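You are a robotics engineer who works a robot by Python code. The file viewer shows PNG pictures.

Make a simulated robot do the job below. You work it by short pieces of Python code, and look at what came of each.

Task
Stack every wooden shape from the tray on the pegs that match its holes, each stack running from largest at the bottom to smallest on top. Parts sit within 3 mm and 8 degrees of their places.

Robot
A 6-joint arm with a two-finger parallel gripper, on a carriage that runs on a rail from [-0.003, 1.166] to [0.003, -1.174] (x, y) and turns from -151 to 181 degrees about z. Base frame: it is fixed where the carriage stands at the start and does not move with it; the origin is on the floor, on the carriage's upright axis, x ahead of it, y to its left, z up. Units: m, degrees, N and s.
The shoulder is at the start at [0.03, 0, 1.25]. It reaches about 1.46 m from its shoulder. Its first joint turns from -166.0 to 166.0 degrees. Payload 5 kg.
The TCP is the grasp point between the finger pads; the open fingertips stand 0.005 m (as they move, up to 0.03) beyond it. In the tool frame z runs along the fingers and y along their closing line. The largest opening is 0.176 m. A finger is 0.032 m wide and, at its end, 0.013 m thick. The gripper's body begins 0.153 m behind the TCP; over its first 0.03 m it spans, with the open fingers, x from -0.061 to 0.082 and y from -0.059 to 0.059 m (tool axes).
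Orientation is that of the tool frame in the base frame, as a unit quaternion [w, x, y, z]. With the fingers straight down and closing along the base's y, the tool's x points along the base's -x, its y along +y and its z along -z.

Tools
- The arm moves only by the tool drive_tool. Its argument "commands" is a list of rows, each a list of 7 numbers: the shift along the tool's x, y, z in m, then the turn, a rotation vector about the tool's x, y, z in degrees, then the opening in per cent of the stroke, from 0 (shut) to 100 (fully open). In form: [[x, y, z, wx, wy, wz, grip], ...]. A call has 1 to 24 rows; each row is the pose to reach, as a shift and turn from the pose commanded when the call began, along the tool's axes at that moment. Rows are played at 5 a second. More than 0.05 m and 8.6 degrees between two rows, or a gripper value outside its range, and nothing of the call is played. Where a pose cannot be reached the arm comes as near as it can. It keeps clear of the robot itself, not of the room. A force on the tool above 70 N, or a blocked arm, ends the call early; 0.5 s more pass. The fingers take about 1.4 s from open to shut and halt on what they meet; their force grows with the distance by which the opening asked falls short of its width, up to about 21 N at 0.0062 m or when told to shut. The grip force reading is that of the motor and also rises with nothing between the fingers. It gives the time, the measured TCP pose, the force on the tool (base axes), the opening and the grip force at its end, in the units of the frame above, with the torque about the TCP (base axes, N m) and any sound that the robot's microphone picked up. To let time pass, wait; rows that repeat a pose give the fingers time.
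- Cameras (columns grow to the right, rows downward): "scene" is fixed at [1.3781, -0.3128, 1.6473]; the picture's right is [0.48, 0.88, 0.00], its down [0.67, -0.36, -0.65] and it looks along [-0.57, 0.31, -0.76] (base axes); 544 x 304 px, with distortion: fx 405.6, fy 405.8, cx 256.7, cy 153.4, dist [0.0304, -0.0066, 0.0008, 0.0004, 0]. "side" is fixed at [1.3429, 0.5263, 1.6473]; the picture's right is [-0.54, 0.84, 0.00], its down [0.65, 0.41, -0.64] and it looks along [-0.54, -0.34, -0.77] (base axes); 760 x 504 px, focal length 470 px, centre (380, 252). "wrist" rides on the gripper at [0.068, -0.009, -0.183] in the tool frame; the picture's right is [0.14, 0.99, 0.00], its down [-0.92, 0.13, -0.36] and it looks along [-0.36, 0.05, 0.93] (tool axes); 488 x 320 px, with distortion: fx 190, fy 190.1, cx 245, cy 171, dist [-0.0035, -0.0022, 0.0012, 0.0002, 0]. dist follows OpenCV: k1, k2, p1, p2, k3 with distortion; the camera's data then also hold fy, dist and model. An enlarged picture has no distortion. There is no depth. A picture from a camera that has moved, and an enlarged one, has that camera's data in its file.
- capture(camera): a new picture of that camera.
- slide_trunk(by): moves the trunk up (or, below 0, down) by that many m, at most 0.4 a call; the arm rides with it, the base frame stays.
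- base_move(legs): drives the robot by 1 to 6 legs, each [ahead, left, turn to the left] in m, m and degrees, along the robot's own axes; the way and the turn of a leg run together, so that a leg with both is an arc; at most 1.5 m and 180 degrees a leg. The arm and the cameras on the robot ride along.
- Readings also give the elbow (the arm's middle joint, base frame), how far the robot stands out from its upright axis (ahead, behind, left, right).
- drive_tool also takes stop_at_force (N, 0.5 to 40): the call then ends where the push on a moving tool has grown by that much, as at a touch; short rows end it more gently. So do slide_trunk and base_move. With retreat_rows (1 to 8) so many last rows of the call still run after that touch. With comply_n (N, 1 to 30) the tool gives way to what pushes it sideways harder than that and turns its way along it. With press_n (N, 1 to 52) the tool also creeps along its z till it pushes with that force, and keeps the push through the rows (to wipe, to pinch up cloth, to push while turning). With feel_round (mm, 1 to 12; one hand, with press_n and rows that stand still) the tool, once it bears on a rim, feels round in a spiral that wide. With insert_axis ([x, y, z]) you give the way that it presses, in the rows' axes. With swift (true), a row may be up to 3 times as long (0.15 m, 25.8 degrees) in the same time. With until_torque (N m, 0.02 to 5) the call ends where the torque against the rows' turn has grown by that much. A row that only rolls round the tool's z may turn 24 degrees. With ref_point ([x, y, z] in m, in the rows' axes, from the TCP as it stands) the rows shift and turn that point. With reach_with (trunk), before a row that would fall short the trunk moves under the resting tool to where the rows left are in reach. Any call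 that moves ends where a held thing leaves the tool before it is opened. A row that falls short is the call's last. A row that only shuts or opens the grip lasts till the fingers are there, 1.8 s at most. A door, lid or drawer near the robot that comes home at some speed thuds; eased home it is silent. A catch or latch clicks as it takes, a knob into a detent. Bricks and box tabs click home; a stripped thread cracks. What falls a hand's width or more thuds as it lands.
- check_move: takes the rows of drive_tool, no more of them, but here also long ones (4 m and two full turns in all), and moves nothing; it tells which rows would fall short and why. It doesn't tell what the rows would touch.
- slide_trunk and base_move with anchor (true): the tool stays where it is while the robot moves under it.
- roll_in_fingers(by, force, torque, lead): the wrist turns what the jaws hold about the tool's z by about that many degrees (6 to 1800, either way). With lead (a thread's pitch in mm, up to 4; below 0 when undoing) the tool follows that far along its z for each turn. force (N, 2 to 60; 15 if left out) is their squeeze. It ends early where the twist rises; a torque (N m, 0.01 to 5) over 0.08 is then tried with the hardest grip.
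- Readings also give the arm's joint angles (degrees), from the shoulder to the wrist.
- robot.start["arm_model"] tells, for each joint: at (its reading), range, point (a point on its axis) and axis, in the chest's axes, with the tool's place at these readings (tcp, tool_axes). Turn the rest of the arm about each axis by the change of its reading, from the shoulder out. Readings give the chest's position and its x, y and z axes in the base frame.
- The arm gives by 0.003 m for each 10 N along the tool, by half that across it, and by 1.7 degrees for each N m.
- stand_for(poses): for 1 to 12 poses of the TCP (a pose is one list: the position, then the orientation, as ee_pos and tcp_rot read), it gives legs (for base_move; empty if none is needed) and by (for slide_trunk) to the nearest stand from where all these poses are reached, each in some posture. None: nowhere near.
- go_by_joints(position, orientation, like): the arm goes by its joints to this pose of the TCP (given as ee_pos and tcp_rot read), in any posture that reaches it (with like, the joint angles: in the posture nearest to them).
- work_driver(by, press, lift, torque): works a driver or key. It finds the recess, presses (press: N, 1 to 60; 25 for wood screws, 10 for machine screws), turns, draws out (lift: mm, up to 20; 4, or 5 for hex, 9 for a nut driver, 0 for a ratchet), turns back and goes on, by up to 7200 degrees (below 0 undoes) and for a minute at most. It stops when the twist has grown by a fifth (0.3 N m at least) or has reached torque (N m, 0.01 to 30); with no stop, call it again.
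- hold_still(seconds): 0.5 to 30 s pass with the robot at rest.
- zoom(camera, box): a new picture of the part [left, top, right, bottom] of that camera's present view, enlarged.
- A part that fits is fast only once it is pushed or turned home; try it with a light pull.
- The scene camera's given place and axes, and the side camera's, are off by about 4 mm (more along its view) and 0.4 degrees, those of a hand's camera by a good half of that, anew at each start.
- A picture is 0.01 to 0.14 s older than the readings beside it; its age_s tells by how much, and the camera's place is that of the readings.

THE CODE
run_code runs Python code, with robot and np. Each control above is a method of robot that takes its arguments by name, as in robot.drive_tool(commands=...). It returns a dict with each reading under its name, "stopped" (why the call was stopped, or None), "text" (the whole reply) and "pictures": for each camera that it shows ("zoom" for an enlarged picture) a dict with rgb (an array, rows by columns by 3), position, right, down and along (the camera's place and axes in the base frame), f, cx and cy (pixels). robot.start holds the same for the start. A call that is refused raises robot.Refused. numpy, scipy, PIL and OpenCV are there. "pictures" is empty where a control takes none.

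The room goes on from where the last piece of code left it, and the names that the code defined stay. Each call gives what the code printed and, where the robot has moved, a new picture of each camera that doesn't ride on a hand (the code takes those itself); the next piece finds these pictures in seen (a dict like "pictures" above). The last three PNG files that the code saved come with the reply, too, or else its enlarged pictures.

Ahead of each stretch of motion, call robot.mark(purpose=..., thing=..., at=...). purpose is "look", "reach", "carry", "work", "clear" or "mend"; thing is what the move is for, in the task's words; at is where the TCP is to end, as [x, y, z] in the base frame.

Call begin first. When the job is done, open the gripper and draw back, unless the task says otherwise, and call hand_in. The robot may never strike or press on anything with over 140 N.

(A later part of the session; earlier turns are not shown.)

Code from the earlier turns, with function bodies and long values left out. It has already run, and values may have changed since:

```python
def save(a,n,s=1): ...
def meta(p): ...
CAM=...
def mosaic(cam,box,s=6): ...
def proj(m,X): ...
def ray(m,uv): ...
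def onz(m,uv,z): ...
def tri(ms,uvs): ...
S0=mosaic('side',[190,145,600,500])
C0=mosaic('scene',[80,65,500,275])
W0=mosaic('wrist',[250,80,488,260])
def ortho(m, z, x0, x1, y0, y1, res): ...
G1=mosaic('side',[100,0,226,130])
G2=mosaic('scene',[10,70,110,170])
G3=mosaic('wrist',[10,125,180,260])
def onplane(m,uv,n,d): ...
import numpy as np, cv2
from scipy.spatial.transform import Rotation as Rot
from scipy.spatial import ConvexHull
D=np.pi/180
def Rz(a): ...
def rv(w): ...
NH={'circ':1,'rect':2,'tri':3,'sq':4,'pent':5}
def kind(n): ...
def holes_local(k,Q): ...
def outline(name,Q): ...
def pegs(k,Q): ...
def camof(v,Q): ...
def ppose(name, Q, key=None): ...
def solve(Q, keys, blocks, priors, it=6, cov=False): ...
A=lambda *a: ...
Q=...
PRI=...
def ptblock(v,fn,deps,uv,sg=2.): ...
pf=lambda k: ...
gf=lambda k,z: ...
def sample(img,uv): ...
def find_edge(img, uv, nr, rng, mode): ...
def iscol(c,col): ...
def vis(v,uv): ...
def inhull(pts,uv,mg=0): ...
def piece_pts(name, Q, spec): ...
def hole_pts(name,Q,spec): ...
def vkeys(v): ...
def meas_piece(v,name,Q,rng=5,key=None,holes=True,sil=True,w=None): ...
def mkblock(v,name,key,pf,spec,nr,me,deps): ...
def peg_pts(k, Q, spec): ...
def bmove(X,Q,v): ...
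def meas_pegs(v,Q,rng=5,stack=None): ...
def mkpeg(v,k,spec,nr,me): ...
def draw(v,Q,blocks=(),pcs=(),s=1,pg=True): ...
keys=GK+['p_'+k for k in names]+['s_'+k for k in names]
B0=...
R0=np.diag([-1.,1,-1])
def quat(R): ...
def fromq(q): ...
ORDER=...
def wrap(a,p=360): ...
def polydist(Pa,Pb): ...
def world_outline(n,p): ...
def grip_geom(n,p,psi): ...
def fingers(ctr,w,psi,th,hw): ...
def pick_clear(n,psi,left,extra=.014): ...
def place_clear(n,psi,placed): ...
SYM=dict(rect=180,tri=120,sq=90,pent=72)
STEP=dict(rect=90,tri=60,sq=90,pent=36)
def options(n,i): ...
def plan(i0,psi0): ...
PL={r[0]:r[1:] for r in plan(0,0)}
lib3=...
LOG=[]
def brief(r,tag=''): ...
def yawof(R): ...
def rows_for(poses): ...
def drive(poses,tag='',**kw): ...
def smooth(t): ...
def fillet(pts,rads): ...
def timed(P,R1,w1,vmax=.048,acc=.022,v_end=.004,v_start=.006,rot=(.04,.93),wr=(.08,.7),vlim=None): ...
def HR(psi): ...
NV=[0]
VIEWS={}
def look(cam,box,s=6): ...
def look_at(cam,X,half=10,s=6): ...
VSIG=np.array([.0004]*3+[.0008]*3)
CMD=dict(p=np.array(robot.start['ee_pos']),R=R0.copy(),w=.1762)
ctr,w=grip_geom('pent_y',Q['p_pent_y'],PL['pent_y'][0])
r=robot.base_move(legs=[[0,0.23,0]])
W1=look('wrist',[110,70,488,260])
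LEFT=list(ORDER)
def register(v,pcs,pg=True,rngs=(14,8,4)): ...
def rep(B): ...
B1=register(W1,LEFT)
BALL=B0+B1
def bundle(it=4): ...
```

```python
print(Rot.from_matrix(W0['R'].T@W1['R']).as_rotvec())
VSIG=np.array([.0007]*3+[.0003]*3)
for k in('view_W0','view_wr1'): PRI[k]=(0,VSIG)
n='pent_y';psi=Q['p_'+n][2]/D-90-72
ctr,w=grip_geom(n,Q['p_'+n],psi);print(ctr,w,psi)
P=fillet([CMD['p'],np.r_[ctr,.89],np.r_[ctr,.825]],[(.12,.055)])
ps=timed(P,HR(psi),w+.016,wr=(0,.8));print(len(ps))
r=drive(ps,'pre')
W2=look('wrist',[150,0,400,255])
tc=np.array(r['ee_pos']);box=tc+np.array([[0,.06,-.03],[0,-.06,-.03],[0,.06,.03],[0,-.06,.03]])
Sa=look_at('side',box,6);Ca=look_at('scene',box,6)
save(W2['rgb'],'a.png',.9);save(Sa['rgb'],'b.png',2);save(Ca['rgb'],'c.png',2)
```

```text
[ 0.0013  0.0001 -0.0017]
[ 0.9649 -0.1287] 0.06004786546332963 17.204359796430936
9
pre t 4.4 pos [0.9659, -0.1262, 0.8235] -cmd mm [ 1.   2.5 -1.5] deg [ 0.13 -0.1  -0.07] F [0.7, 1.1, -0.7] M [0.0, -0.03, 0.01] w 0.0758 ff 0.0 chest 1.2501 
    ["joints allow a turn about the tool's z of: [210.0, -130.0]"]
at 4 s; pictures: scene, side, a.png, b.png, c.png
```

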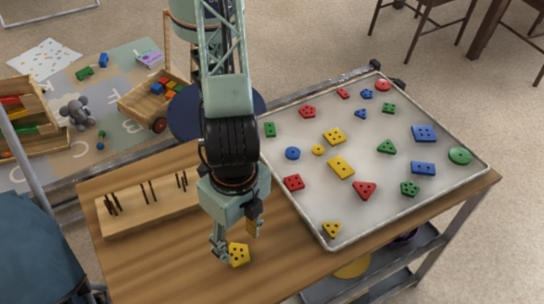

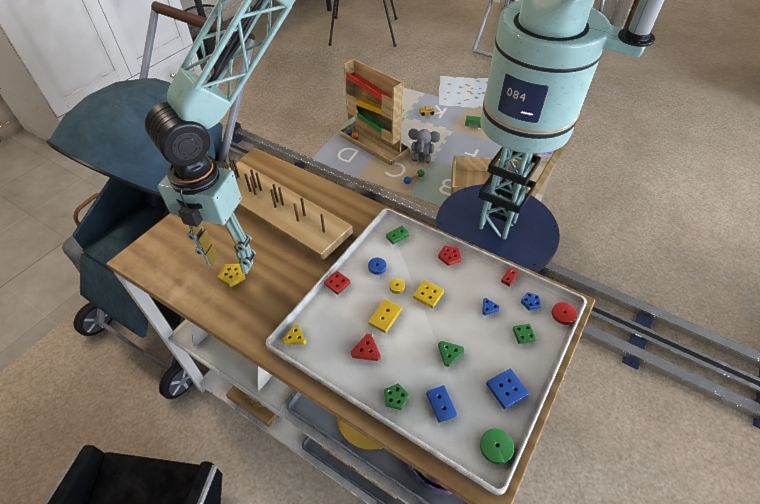

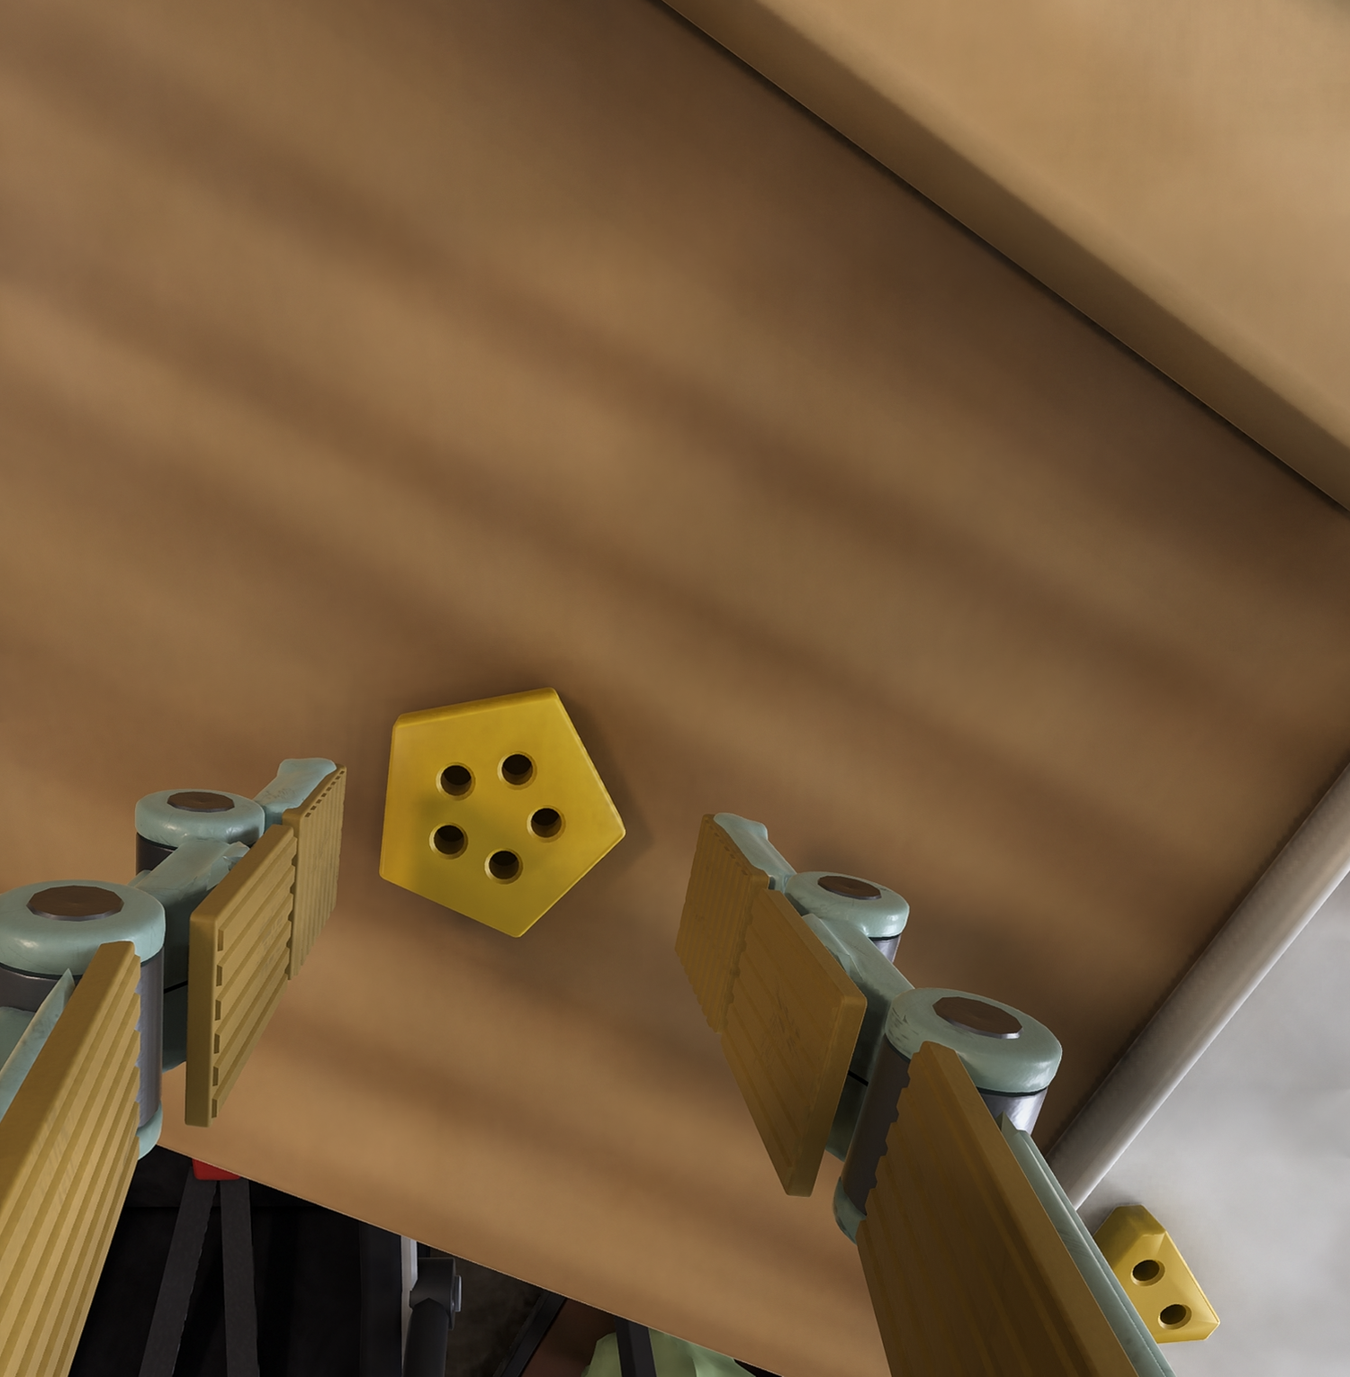

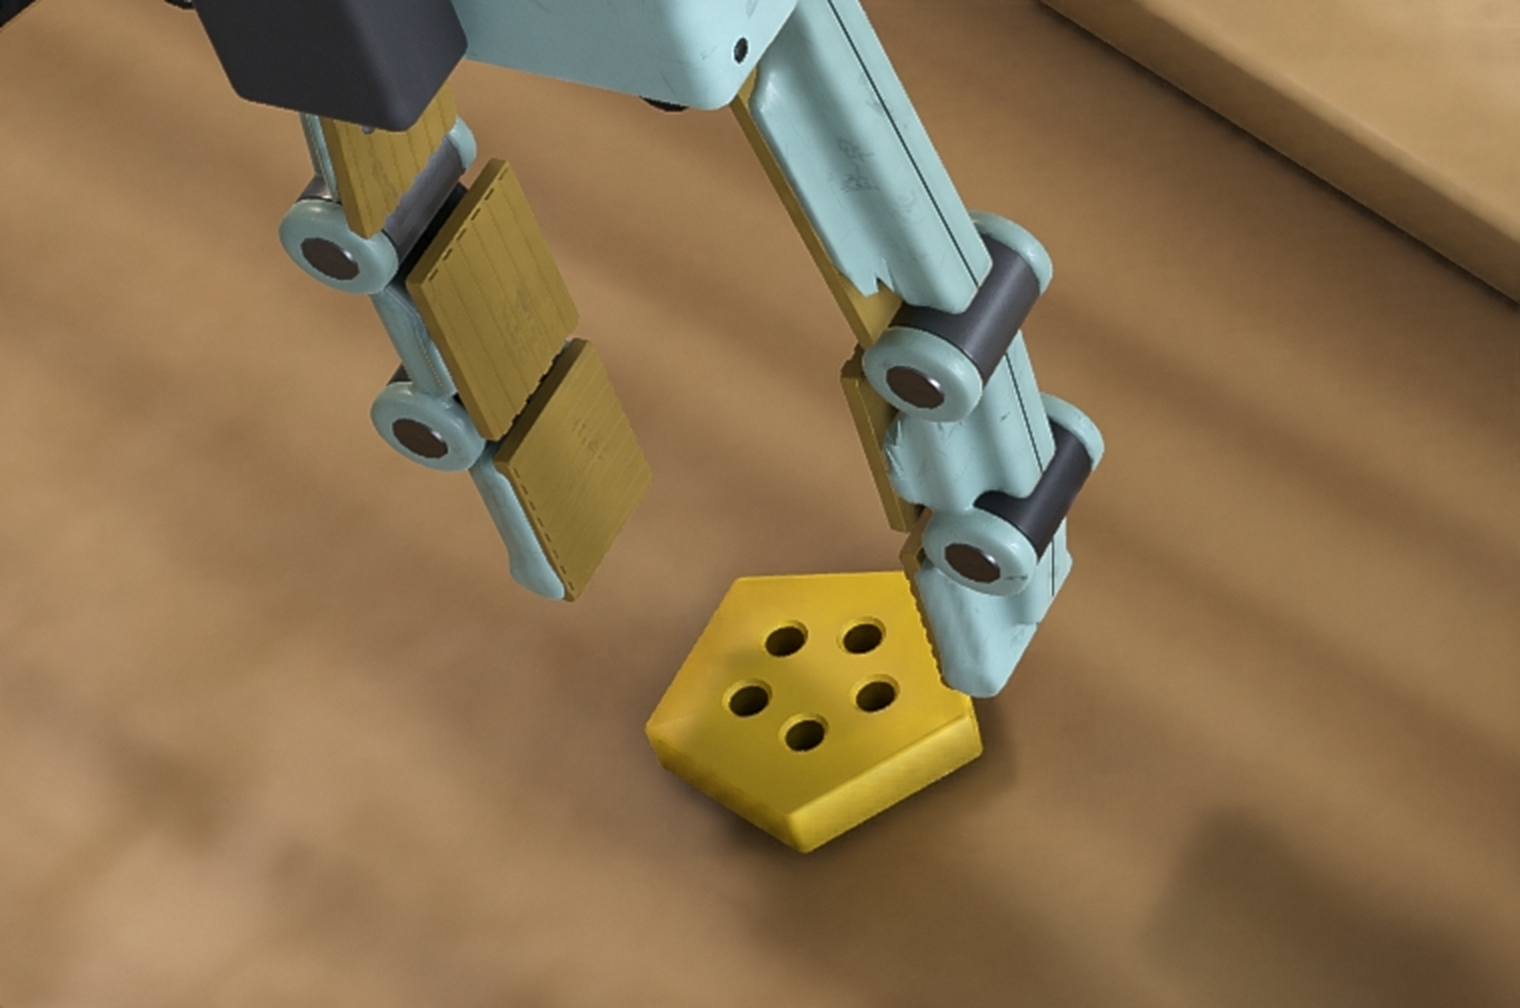

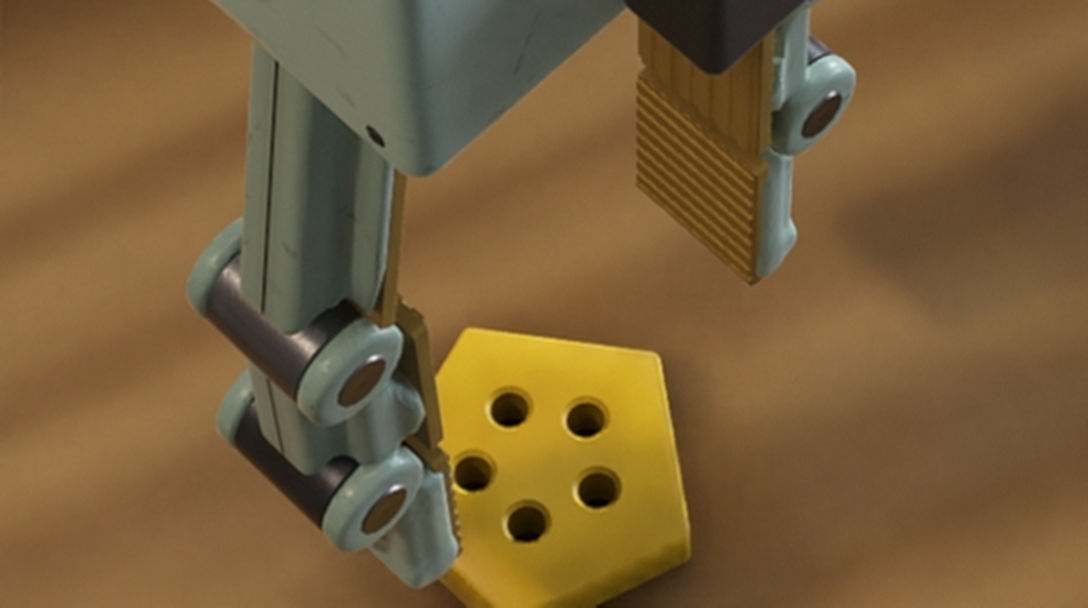

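```python
VSIG=np.array([.0007]*3+[.001]*3)
for k in('view_W0','view_wr1'): PRI[k]=(0,VSIG)
W2b=look('wrist',[150,0,488,255])
B2=register(W2b,LEFT)
BALL=B0+B1+B2
sg=bundle()
for k in('W0','wr1',W2b['id']): print(k,Q['view_'+k]*1000)
Q['view_'+W2['id']]=Q['view_'+W2b['id']].copy()
mw,m1,m2=camof(W2,Q),camof(Sa,Q),camof(Ca,Q)
Rt=W2['Rt'];tc=W2['tcp']
print('cam in tool',Rt.T@(W2['P']-tc), (Rt.T@W2['R']).T, (R0.T@W0['R']).T,(R0.T@W1['R']).T)
U=lambda uv,s:(np.array(uv)+.5)/s-.5
for nm,a,m,b in[('L near',(346,768),m1,(653,478)),('L far',(338,905),m1,(573,601)),('R near',(705,815),m2,(637,185)),('R far',(675,950),m2,(752,284))]:
    X,e=tri([mw,m],[U(a,.9),U(b,2)]);print(nm,X,Rt.T@(X-tc)*1000,np.round(e,4))
for nm,a,b in[('L dist',(420,438),(384,510)),('L prox',(330,259),(362,383)),('R dist',(972,563),(821,114))]:
    X,e=tri([m1,m2],[U(a,2),U(b,2)]);print(nm,X,Rt.T@(X-tc)*1000,np.round(e,4))
G1['id']='G1';G2['id']='G2'
for nm,a,b in[('open R dist',(878,881),(910,817)),('open R prox',(820,696),(831,621))]:
    X,e=tri([camof(G1,Q),camof(G2,Q)],[U(a,1.5),U(b,1.8)]);print(nm,X,R0.T@(X-W0['tcp'])*1000,np.round(e,4))
print(Q['p_pent_y'],Rt.T@(mw['P']-tc))
```

```text
wr5 view offs [-1.9373 -1.9104  2.3516 -1.8658  2.2469  1.3059] [('pegs_circ', 19, 0.41), ('pent_y:piece_pts', 49, 0.21), ('pent_y:hole_pts', 94, 0.37), ('tri_r:piece_pts', 22, 0.45), ('tri_r:hole_pts', 29, 0.17), ('rect_y:piece_pts', 21, 0.14), ('sq_r:piece_pts', 22, 0.21), ('sq_r:hole_pts', 80, 0.35), ('tri_y:piece_pts', 15, 0.38), ('tri_y:hole_pts', 36, 0.13)]
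cam_wrist [-0.9166 -0.2217 -1.9551 -0.2446  0.1934  1.545 ] +- [1.48 1.54 1.9  0.64 0.84 1.49]
cam_side [-0.5924  1.2766 -0.4082  2.3599 -0.7851  0.733 ] +- [1.73 1.79 2.45 0.58 1.04 1.2 ]
z_table [748.7348] +- [2.17]
z_tray [754.8702] +- [2.16]
z_board [778.9683] +- [2.13]
z_tip [839.9083] +- [2.1]
T [13.3988] +- [0.42]
peg [3.4154 2.0323 2.2673] +- [0.02 0.16 0.25]
hole [3.7415 1.2101] +- [0.02 0.21]
byaw [-84.3671] +- [2.55]
g_pent [ 727.6864 -346.3167] +- [1.52 1.55]
g_circ [755.7399 -14.7706] +- [1.4  1.37]
W0 [ 0.2498 -1.2992 -0.2281  0.5983 -0.2105  0.1593]
wr1 [ 0.2095  1.2657 -0.3421  0.3079 -1.0618 -0.9726]
wr5 [-0.4602 -0.2336  0.6576 -1.1113  0.9644  0.6805]
cam in tool [ 0.0677 -0.0085 -0.1831] [[ 0.1359  0.9907 -0.001 ]
 [-0.9234  0.1263 -0.3624]
 [-0.3589  0.0502  0.932 ]] [[ 0.1373  0.9905  0.0007]
 [-0.9233  0.1283 -0.3621]
 [-0.3588  0.0491  0.9321]] [[ 0.1389  0.9903  0.0012]
 [-0.9235  0.13   -0.3609]
 [-0.3575  0.049   0.9326]]
L near [ 0.9611 -0.1672  0.7956] [ 16.7083 -37.7844  27.7849] [0.0002 0.0002]
L far [ 0.991  -0.1578  0.7954] [-14.6461 -37.6808  28.1128] [0.0007 0.0007]
R near [ 0.9381 -0.0936  0.7954] [16.9697 39.3217 28.1425] [0.0002 0.0002]
R far [ 0.9684 -0.0845  0.796 ] [-14.637   39.0979  27.6055] [0.0001 0.0001]
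L dist [ 0.9975 -0.1748  0.8399] [-15.9232 -55.7202 -16.4573] [0.0001 0.0001]
L prox [ 0.998  -0.1761  0.8897] [-16.1254 -57.0655 -66.3071] [0.0001 0.0001]
R dist [ 0.9644 -0.0674  0.8401] [-15.941   56.6206 -16.4474] [0.0001 0.0001]
open R dist [ 0.7685 -0.3297  1.0542] [-15.4765 106.4371 -39.9758] [0.0004 0.0004]
open R prox [ 0.7685 -0.3283  1.1044] [-15.5321 107.8311 -90.171 ] [0.0001 0.0001]
[ 0.9661 -0.131   3.1267] [ 0.0688 -0.0095 -0.1856]
at 4 s; pictures: 168_zoom.png, 169_zoom.png, 170_zoom.png
```

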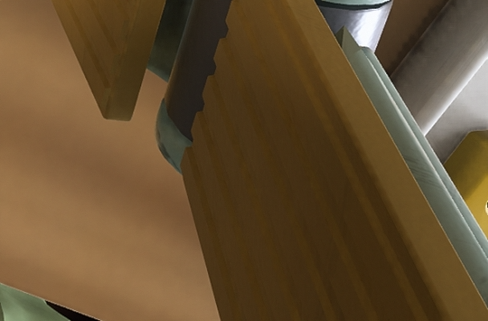

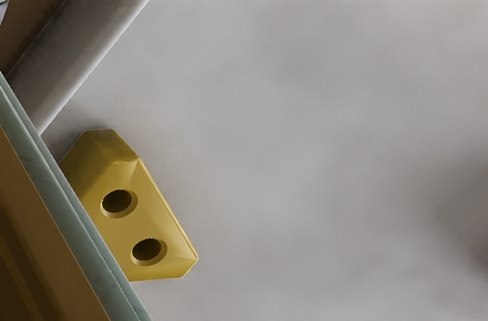

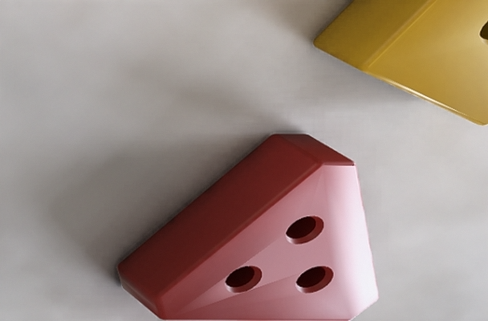

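```python
print(CMD['last']['tcp_rot'])
wv=[W0,W1,W2b]
HEp=np.mean([v['Rt'].T@(v['P']-v['tcp']) for v in wv],0);HER=Rot.from_matrix([v['Rt'].T@v['R'] for v in wv]).mean().as_matrix();print(HEp)
def ext(w): return .0298-(.1-np.sqrt(.01-((w-.0435)/2)**2))
VSIG=np.array([.0006]*3+[.0003]*3)
def normv(v):
    if 'P_raw' not in v:
        v['P_raw'],v['R_raw'],v['tcp_raw']=v['P'],v['R'],v['tcp']
    v['tcp']=(v['tcp_raw']+v['P_raw']-v['Rt']@HEp)/2;v['P']=v['tcp']+v['Rt']@HEp;v['R']=v['Rt']@HER
    PRI['view_'+v['id']]=(0,VSIG);return v
for v in wv+[W2]:
    old=camof(v,Q);normv(v);Q['view_'+v['id']]=np.zeros(6);Q['view_'+v['id']][:3]=old['P']-camof(v,Q)['P']
def toolpose(v,Q):
    n=Q['view_'+v['id']];return v['tcp']+n[:3],rv(n[3:])@v['Rt']
def tpt(v,x):
    def f(Q):
        p,R=toolpose(v,Q);return p+R@(np.array(x)+[0,np.sign(x[1])*Q['fing'][0],Q['fing'][1]])
    return f
Q['fing']=np.zeros(2);PRI['fing']=(0,[.0004,.0005]);keys.append('fing')
W2['id']=W2b['id']
BF=[]
for sx,sy,a,v2,b in[(1,-1,(346,768),Sa,(653,478)),(-1,-1,(338,905),Sa,(573,601)),(1,1,(705,815),Ca,(637,185)),(-1,1,(675,950),Ca,(752,284))]:
    f=tpt(W2b,[sx*.0157,sy*.038,ext(.076)-.0003])
    BF+=[ptblock(W2,f,['fing','view_'+W2b['id']],U(a,.9),1.5),ptblock(v2,f,['fing','view_'+W2b['id']],U(b,2),1.)]
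G3['id']='W0';G3.update(P=W0['P'],R=W0['R'],tcp=W0['tcp'])
for v,sx,sy,uv in[(G3,1,-1,U((1086,112),1.2)),(G3,-1,-1,U((1090,322),1.2)),(W0,1,1,(486,499)),(W0,-1,1,(435,659))]:
    BF+=[ptblock(v,tpt(W0,[sx*.0157,sy*.0881,.0047]),['fing','view_W0'],uv,2)]
BALL=B0+B1+B2+BF
sg=bundle(12)
for k in('W0','wr1',W2b['id']): print(k,Q['view_'+k]*1000)
print(Q['fing'],[f(Q).round(1) for d,f in BF],rep(B2))
p,R=toolpose(W2b,Q);print(p,p-CMD['p'],toolpose(W1,Q)[0]-A(.7521,-.2086,1.014))
save(np.zeros((8,8,3)),'a.png')
```

```text
[0.001, -0.149, 0.989, 0.001]
[ 0.0681 -0.0085 -0.1833]
cam_wrist [-1.6806  0.7337 -1.6365 -0.3365 -0.0494  1.4052] +- [0.16 0.23 0.59 0.33 0.52 1.04]
cam_side [-1.8064  1.7604 -0.2367  2.4281 -0.8259  0.7775] +- [1.19 0.91 1.71 0.57 0.79 0.89]
z_table [748.8398] +- [0.77]
z_tray [754.9713] +- [0.77]
z_board [779.031] +- [0.73]
z_tip [840.0237] +- [0.72]
T [13.4133] +- [0.42]
peg [3.4136 2.0207 2.3054] +- [0.02 0.16 0.25]
hole [3.7389 1.2077] +- [0.02 0.21]
byaw [-84.5056] +- [2.32]
g_pent [ 728.8569 -346.8193] +- [0.41 0.41]
g_circ [756.8996 -15.4489] +- [0.46 0.51]
W0 [ 0.185  -0.6171 -0.1827  0.2172 -0.2121  0.0551]
wr1 [ 0.1182  0.7097 -0.4312 -0.3215 -0.11    0.4088]
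wr5 [-0.3685 -0.2415  0.7103  0.0204  0.345  -0.4598]
[ 0.0004 -0.    ] [array([-0.4, -0.2]), array([ 0.8, -0.3]), array([-2.6,  1. ]), array([ 1.6, -0.7]), array([-1. ,  0.7]), array([ 0.5, -0.4]), array([ 0.3, -0.1]), array([0. , 0.1]), array([0.2, 0.4]), array([ 0.5, -0.6]), array([-0.6,  0.3]), array([-0.3, -0.4])] [('pegs_circ', 19, 0.38), ('pent_y:piece_pts', 49, 0.13), ('pent_y:hole_pts', 94, 0.29), ('tri_r:piece_pts', 22, 0.23), ('tri_r:hole_pts', 29, 0.14), ('rect_y:piece_pts', 21, 0.21), ('sq_r:piece_pts', 22, 0.26), ('sq_r:hole_pts', 80, 0.31), ('tri_y:piece_pts', 15, 0.23), ('tri_y:hole_pts', 36, 0.26)]
[ 0.9657 -0.1264  0.8241] [ 0.0008  0.0023 -0.0009] [ 0.0001  0.0001 -0.0002]
at 4 s; pictures: a.png
```

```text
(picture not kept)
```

```python
VSIG=np.array([.0006]*3+[.0006]*3);PRI['view_'+W2b['id']]=(0,VSIG)
n='pent_y';ctr,w=grip_geom(n,Q['p_'+n],psi)
p,R=toolpose(W2b,Q);tgt=np.r_[ctr,Q['z_table'][0]+.0025+ext(w)]
d=tgt-p;print(d)
c0=CMD['p'].copy()
ps=[(c0+d*np.array([a,a,b]),CMD['R'],CMD['w']) for a,b in[(.4,.2),(.8,.55),(1,.86),(1,1)]]
ps.append((ps[-1][0],CMD['R'],w-.010))
r=drive(ps,'grip')
W3=normv(look('wrist',[165,60,320,215]))
tc=np.array(r['ee_pos']);box=tc+np.array([[0,.06,-.03],[0,-.06,-.03],[0,.06,.03],[0,-.06,.03]])
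Sb=look_at('side',box,6)
save(draw(W3,Q,[],[(n,None)]),'a.png',1.2);save(draw(Sb,Q,[],[(n,None)],s=2),'b.png')
print(W3['tcp']-tgt)
```

```text
[ 0.0006 -0.0021 -0.0433]
grip t 6.3 pos [0.9644, -0.1301, 0.7817] -cmd mm [-1.1  0.7  0. ] deg [ 0.23  0.03 -0.07] F [0.3, 0.4, 0.8] M [0.0, -0.01, 0.04] w 0.0603 ff 20.3 chest 1.2501 
    ["joints allow a turn about the tool's z of: [210.0, -130.0]"]
[-0.0016 -0.0019  0.0005]
at 6 s; pictures: scene, side, a.png, b.png
```

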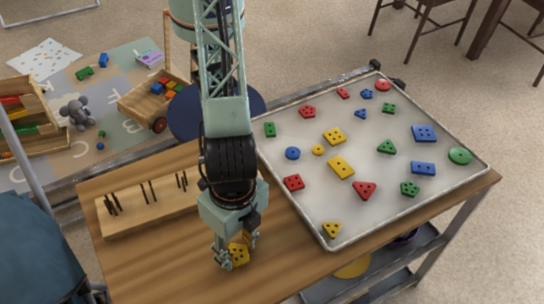

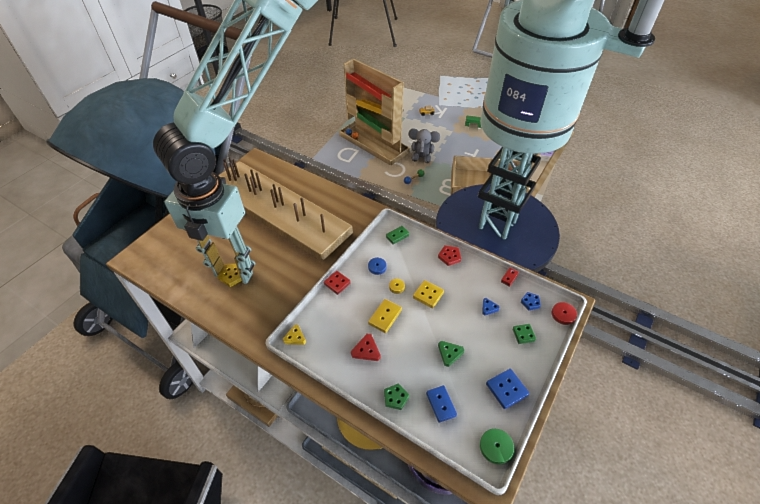

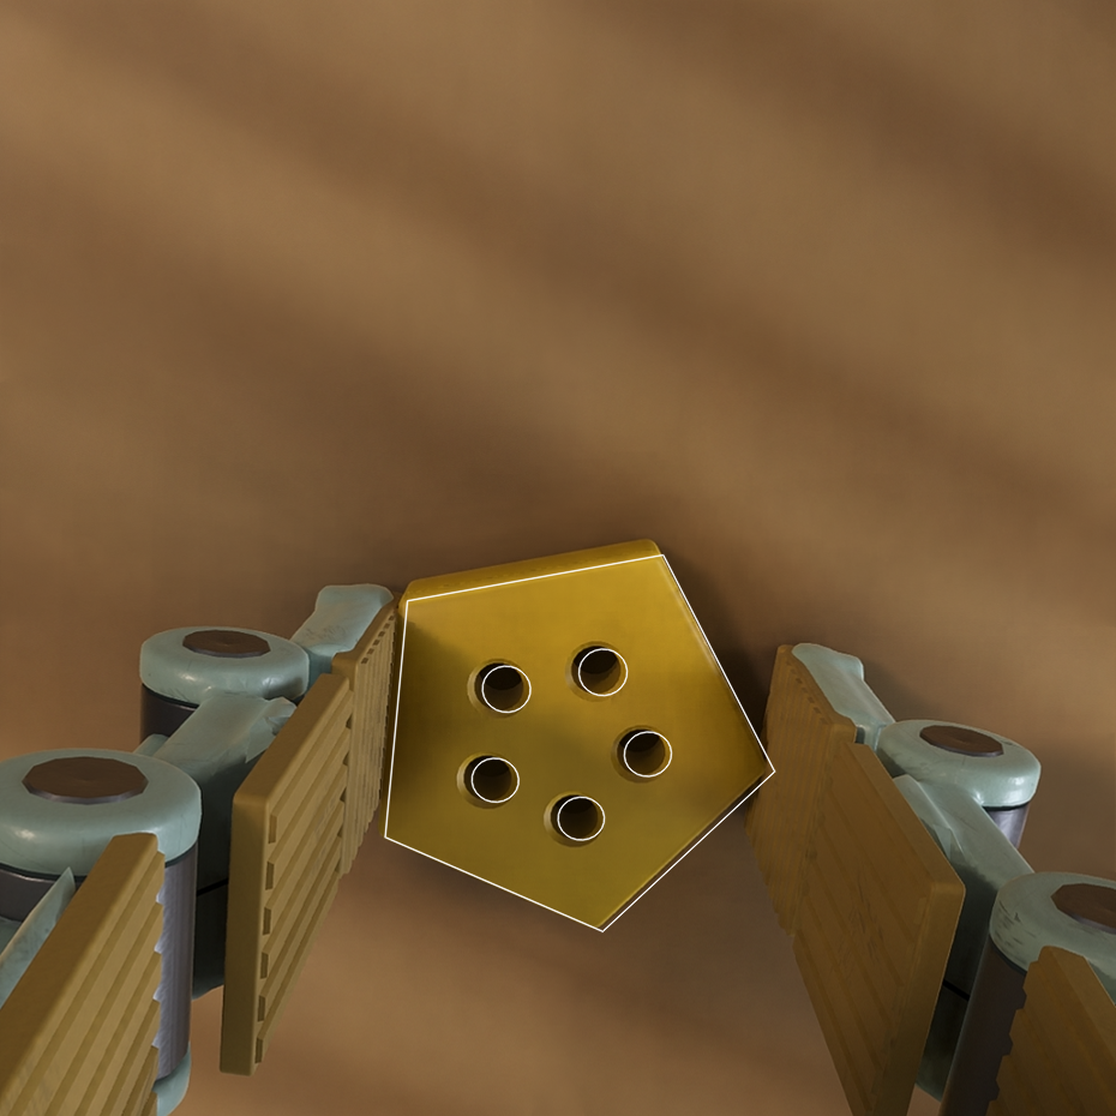

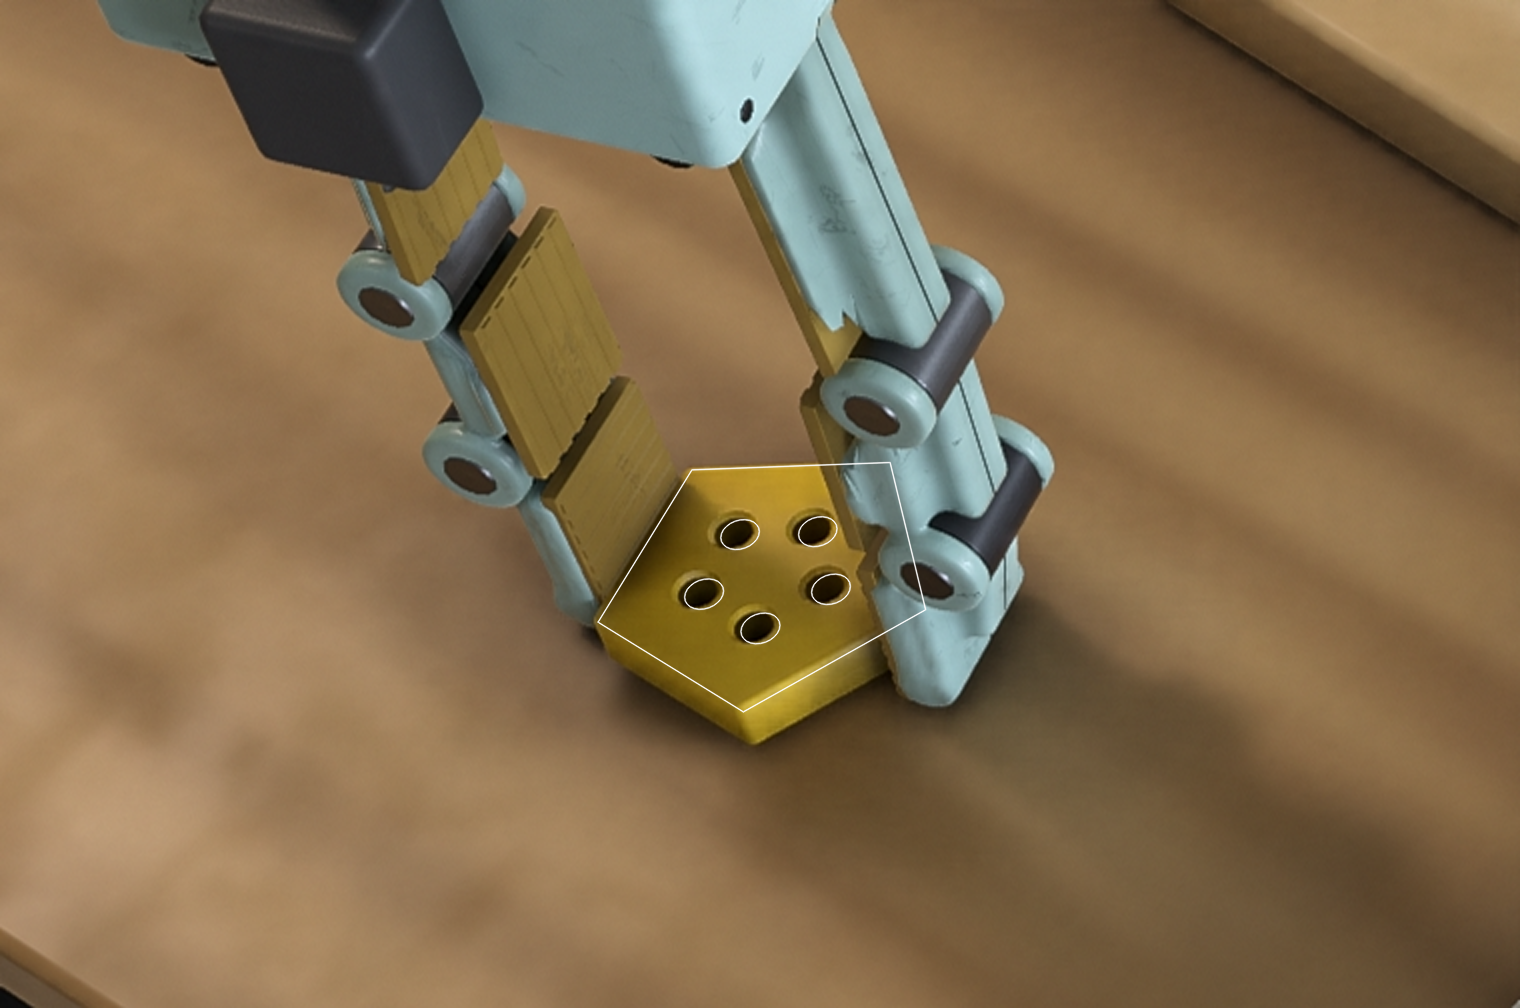

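```python
lib4=r'''
THING=lambda n:dict(r='red',g='green',b='blue',y='yellow')[n[-1]]+' '+dict(circ='disc',rect='rectangle',tri='triangle',sq='square',pent='pentagon')[kind(n)]
def mark(pu,n,at): robot.mark(purpose=pu,thing=THING(n)+' (wooden shape)',at=[round(float(x),4) for x in at])
def to6(o,R):
    z=R[:,2];ax=np.cross([0,0,1],z);t=ax/max(np.linalg.norm(ax),1e-12)*np.arccos(np.clip(z[2],-1,1));Ry=rv(-t)@R
    return np.array([o[0],o[1],np.arctan2(Ry[1,0],Ry[0,0]),o[2],t[0],t[1]])
def fit6(vs,n,p0,sig,rngs=(14,8,4,3),key=None):
    key=key or 'h_'+vs[0]['id'];Q[key]=p0.copy()
    sig=np.array(sig,float)
    if kind(n)=='circ': sig[2]=1e-4
    for rng in rngs:
        B=sum([meas_piece(v,n,Q,rng if v['cam']=='wrist' else min(rng,6),key) for v in vs],[])
        for d,f in B: f.w=min(1,25/len(f.me))
        sg=solve(Q,[key],B,{key:(p0,sig)},it=8,cov=True)
    return key,B,sg[key]
def held_from(v,n,key):
    p,R=toolpose(v,Q);o,Rp=ppose(n,Q,key);return R.T@(o-p),R.T@Rp
def piece_hull(v,n,key):
    o,R=ppose(n,Q,key);V=outline(n,Q);return proj(camof(v,Q),o+np.vstack([np.c_[V,np.zeros(len(V))],np.c_[V,np.full(len(V),-Q['T'][0])]])@R.T)
def finger_hulls(v,p,R,w):
    m=camof(v,Q);e=ext(w);out=[]
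    for s in(-1,1):
        for (y0,y1,z0,z1,hx) in[(0,.017,e,e-.045,.017),(0,.033,e-.03,e-.11,.019)]:
            out.append(proj(m,p+np.array([[x,s*(w/2+y),z] for x in(-hx,hx) for y in(y0,y1) for z in(z0,z1)])@R.T))
        out.append(proj(m,p+np.array([[x,s*y,z] for x in(-.019,.019) for y,z in[(w/2,e-.1),(w/2+.033,e-.1),(.022,-.15),(.06,-.15)]])@R.T))
    if v['cam']!='wrist': out.append(proj(m,p+np.array([[x,y,z] for x in(-.075,.085) for y in(-.06,.06) for z in(-.15,-.4)])@R.T))
    return [(h,5) for h in out]
def stack_hulls(v): return [(piece_hull(v,o,'f_'+o),-1000) for o in []]
def target_tool(n,HELD,psi_hint,zbot,g=None,by=None):
    k=kind(n);g=Q['g_'+k] if g is None else g;by=Q['byaw'][0] if by is None else by
    yp=to6(np.zeros(3),HR(psi_hint)@HELD[1])[2]
    psi=psi_hint+(0 if k=='circ' else wrap((by-yp)/D,SYM[k]))
    R=HR(psi);ob=HELD[0]+HELD[1]@[0,0,-Q['T'][0]]
    return np.r_[g,zbot]-R@ob,psi
'''
exec(lib4)
o,R=ppose(n,Q);key,B,s=fit6([W3],n,to6(o,R),[.003,.003,.05,.0007,.002,.002]);print(Q[key],s,rep(B))
HELD=held_from(W3,n,key);print(HELD)
key2,B,s=fit6([Sb],n,Q[key],[.003,.003,.05,.0001,.0002,.0002]);print(Q[key2],s,rep(B))
tp,psi2=target_tool(n,HELD,PL[n][1],Q['z_tip'][0]+.007);print(tp,psi2)
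OFF=A(0,.001,0)
mark('carry',n,target_tool(n,HELD,psi2,Q['z_board'][0])[0])
c0=CMD['p'];c1=tp-OFF
P=fillet([c0,[c0[0],c0[1],c1[2]+.02],[c1[0],c1[1],c1[2]+.03],c1],[(.085,.07),(.06,.024)])
ps=timed(P,HR(psi2),CMD['w']);print(len(ps),np.array([p[0] for p in ps]))
r=drive(ps,'carry')
W4=normv(look('wrist',[150,30,400,230]))
save(draw(W4,Q),'a.png')
```

```text
[ 0.9672 -0.1328  3.1259  0.7629  0.0003  0.0001] [0.0001 0.0001 0.0026 0.0003 0.0019 0.0019] [('pent_y:piece_pts', 34, 0.13), ('pent_y:hole_pts', 100, 0.44)]
(array([-0.0016, -0.0031,  0.0184]), array([[ 0.9509,  0.3096, -0.0006],
       [ 0.3096, -0.9509,  0.0037],
       [ 0.0006, -0.0037, -1.    ]]))
[ 0.9679 -0.1323  3.1258  0.7629  0.0003  0.0001] [0.0001 0.0001 0.0056 0.0001 0.0002 0.0002] [('pent_y:piece_pts', 31, 0.14), ('pent_y:hole_pts', 100, 0.11)]
[ 0.7254 -0.346   0.8788] 49.191335373350654
12 [[ 0.9655 -0.1308  0.7951]
 [ 0.9651 -0.1311  0.828 ]
 [ 0.9561 -0.1392  0.871 ]
 [ 0.9301 -0.1627  0.8977]
 [ 0.8967 -0.1927  0.9017]
 [ 0.8631 -0.223   0.9031]
 [ 0.8295 -0.2532  0.9045]
 [ 0.7959 -0.2835  0.9059]
 [ 0.7625 -0.3135  0.9071]
 [ 0.7364 -0.3371  0.9023]
 [ 0.7255 -0.3468  0.8873]
 [ 0.7254 -0.347   0.8788]]
carry t 9.1 pos [0.7243, -0.3459, 0.8805] -cmd mm [-1.1  1.1  1.7] deg [ 0.15 -0.06  0.2 ] F [-0.6, 0.3, -1.1] M [-0.05, 0.03, 0.02] w 0.0603 ff 19.4 chest 1.2501 
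    ["joints allow a turn about the tool's z of: [260.0, -80.0]"]
at 9 s; pictures: scene, side, a.png
```

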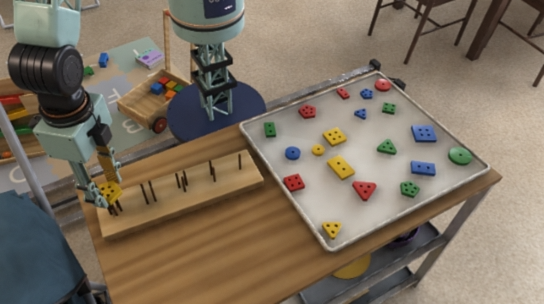

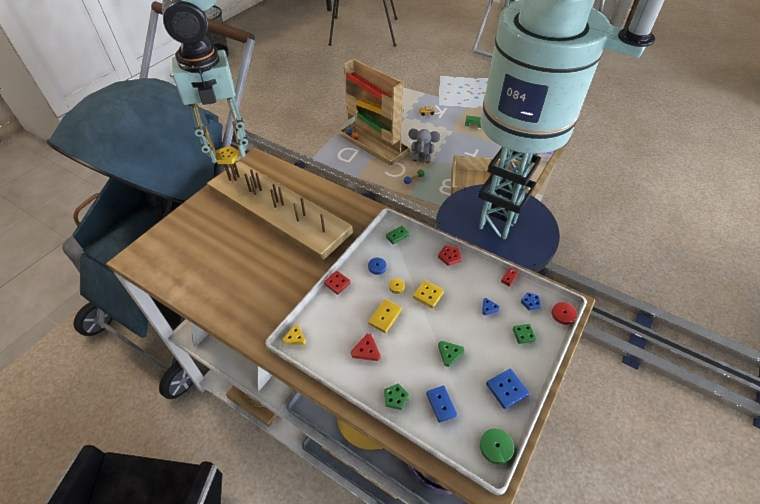

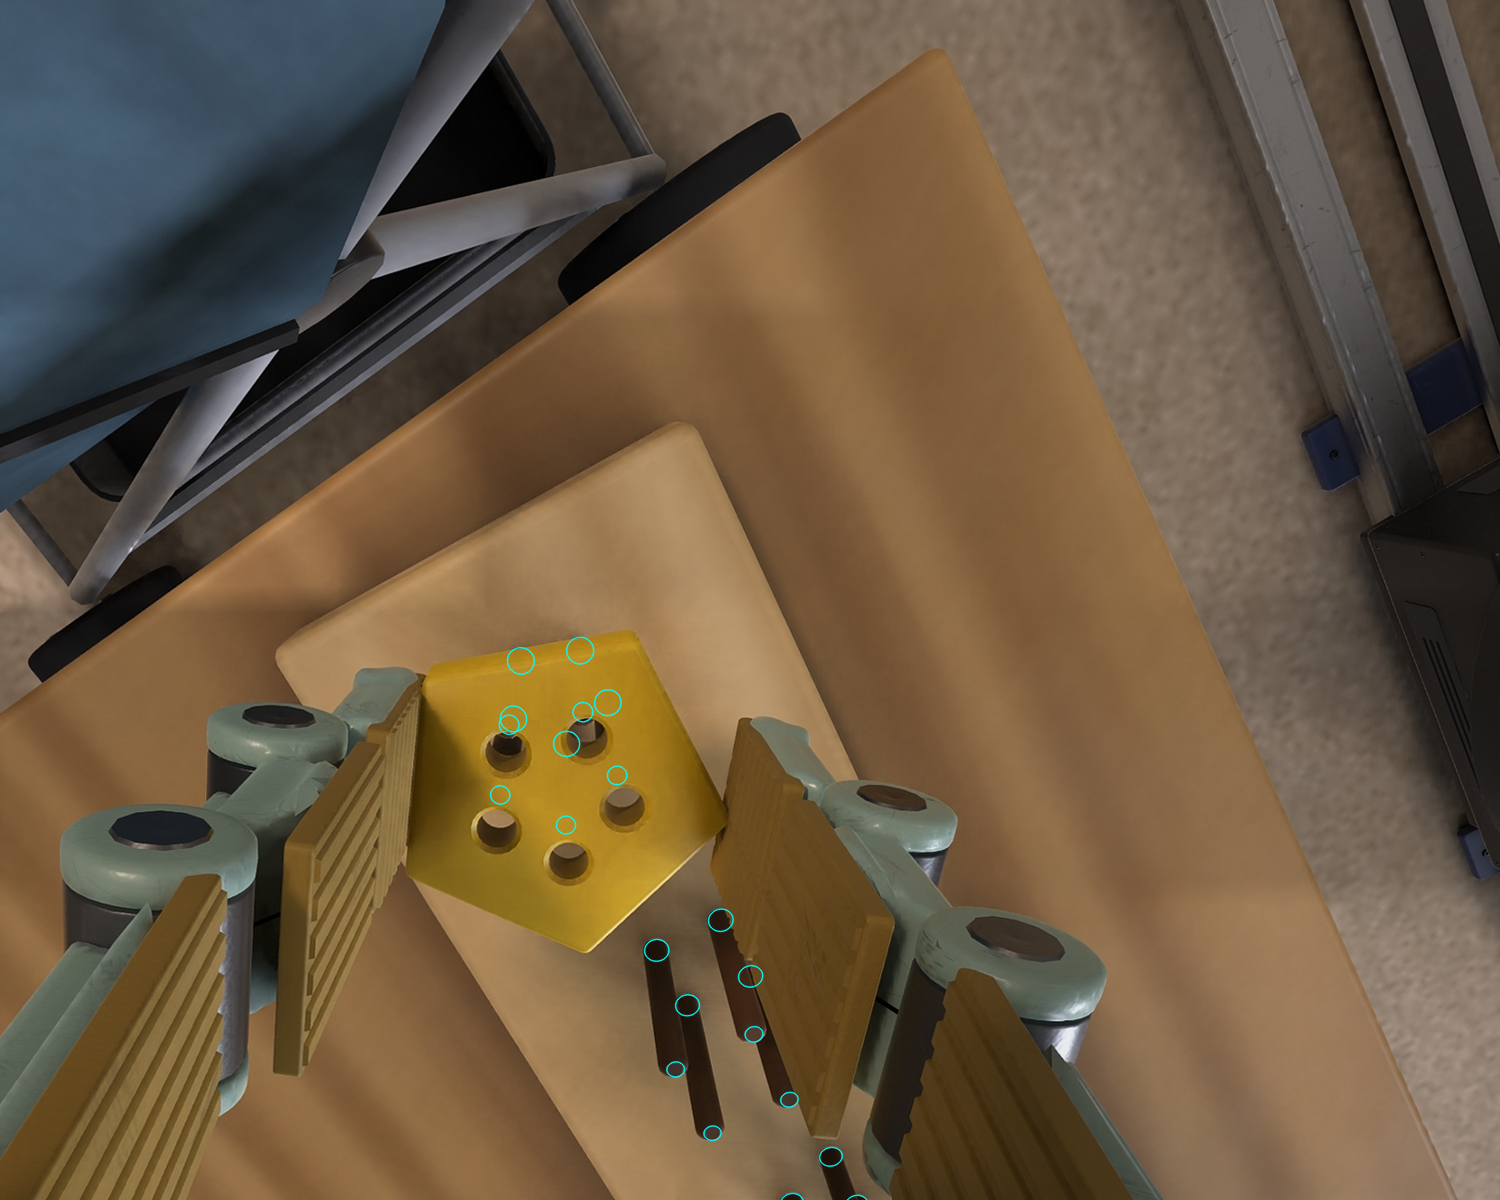

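```python
def hover_views(n):
    k=kind(n);g=Q['g_'+k]
    box=np.array([[g[0]+a,g[1]+b,z] for a in(-.03,.03) for b in(-.03,.03) for z in(.79,.865)])
    return look_at('side',box,1),look_at('scene',box[1::2]-[0,0,.015],1)
Sh,Ch=hover_views(n)
p,R=toolpose(W4,Q);p0=to6(p+R@HELD[0],R@HELD[1])
for v in(Sh,Ch,W4): v['occ']=finger_hulls(v,p,R,W4['w'])
kf,Bf,s=fit6([Sh,Ch],n,p0,[.003,.003,.05,.003,.003,.003]);print('fixed',Q[kf]*1000,s*1000,rep(Bf))
W4['occ'].append((piece_hull(W4,n,kf),8))
B4=register(W4,[])
p,R=toolpose(W4,Q);p0=to6(p+R@HELD[0],R@HELD[1]);print('pred',p0*1000)
kw,Bw,s=fit6([W4],n,p0,[.003,.003,.05,.0005,.003,.003]);print('wrist',Q[kw]*1000,s*1000,rep(Bw))
print(Q['g_pent']*1000,wrap((Q[kw][2]-Q['byaw'])/D,72),held_from(W4,n,kw)[0]-HELD[0], p-CMD['p'])
save(draw(Sh,Q,Bf,[(n,kf)],s=2),'a.png');save(draw(Ch,Q,Bf,[(n,kf)],s=2),'b.png');save(draw(W4,Q,B4+Bw,[(n,kw)],s=2)[1200:,600:1900],'c.png')
```

```text
fixed [  727.9018  -346.6402 -2592.1457   862.5465    -0.5716    -3.924 ] [0.1052 0.0718 4.5287 0.1132 2.5861 2.4728] [('pent_y:piece_pts', 49, 0.27), ('pent_y:hole_pts', 100, 0.31), ('pent_y:piece_pts', 26, 0.12), ('pent_y:hole_pts', 68, 0.1)]
wr8 view offs [-0.2891  0.3449 -0.1872 -0.131   0.1058 -0.0177] [('pegs_sq', 77, 0.09)]
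pred [  727.8122  -346.6947 -2594.3292   862.4553    -0.3343    -3.2591]
wrist [  727.8122  -346.6947 -2594.3292   862.4553    -0.3343    -3.2591] [ 2.9999  2.9999 49.3865  0.5     2.9999  2.9999] []
[ 728.8569 -346.8193] [0.1977] [-0. -0. -0.] [-0.001  0.001  0.002]
at 9 s; pictures: a.png, b.png, c.png
```

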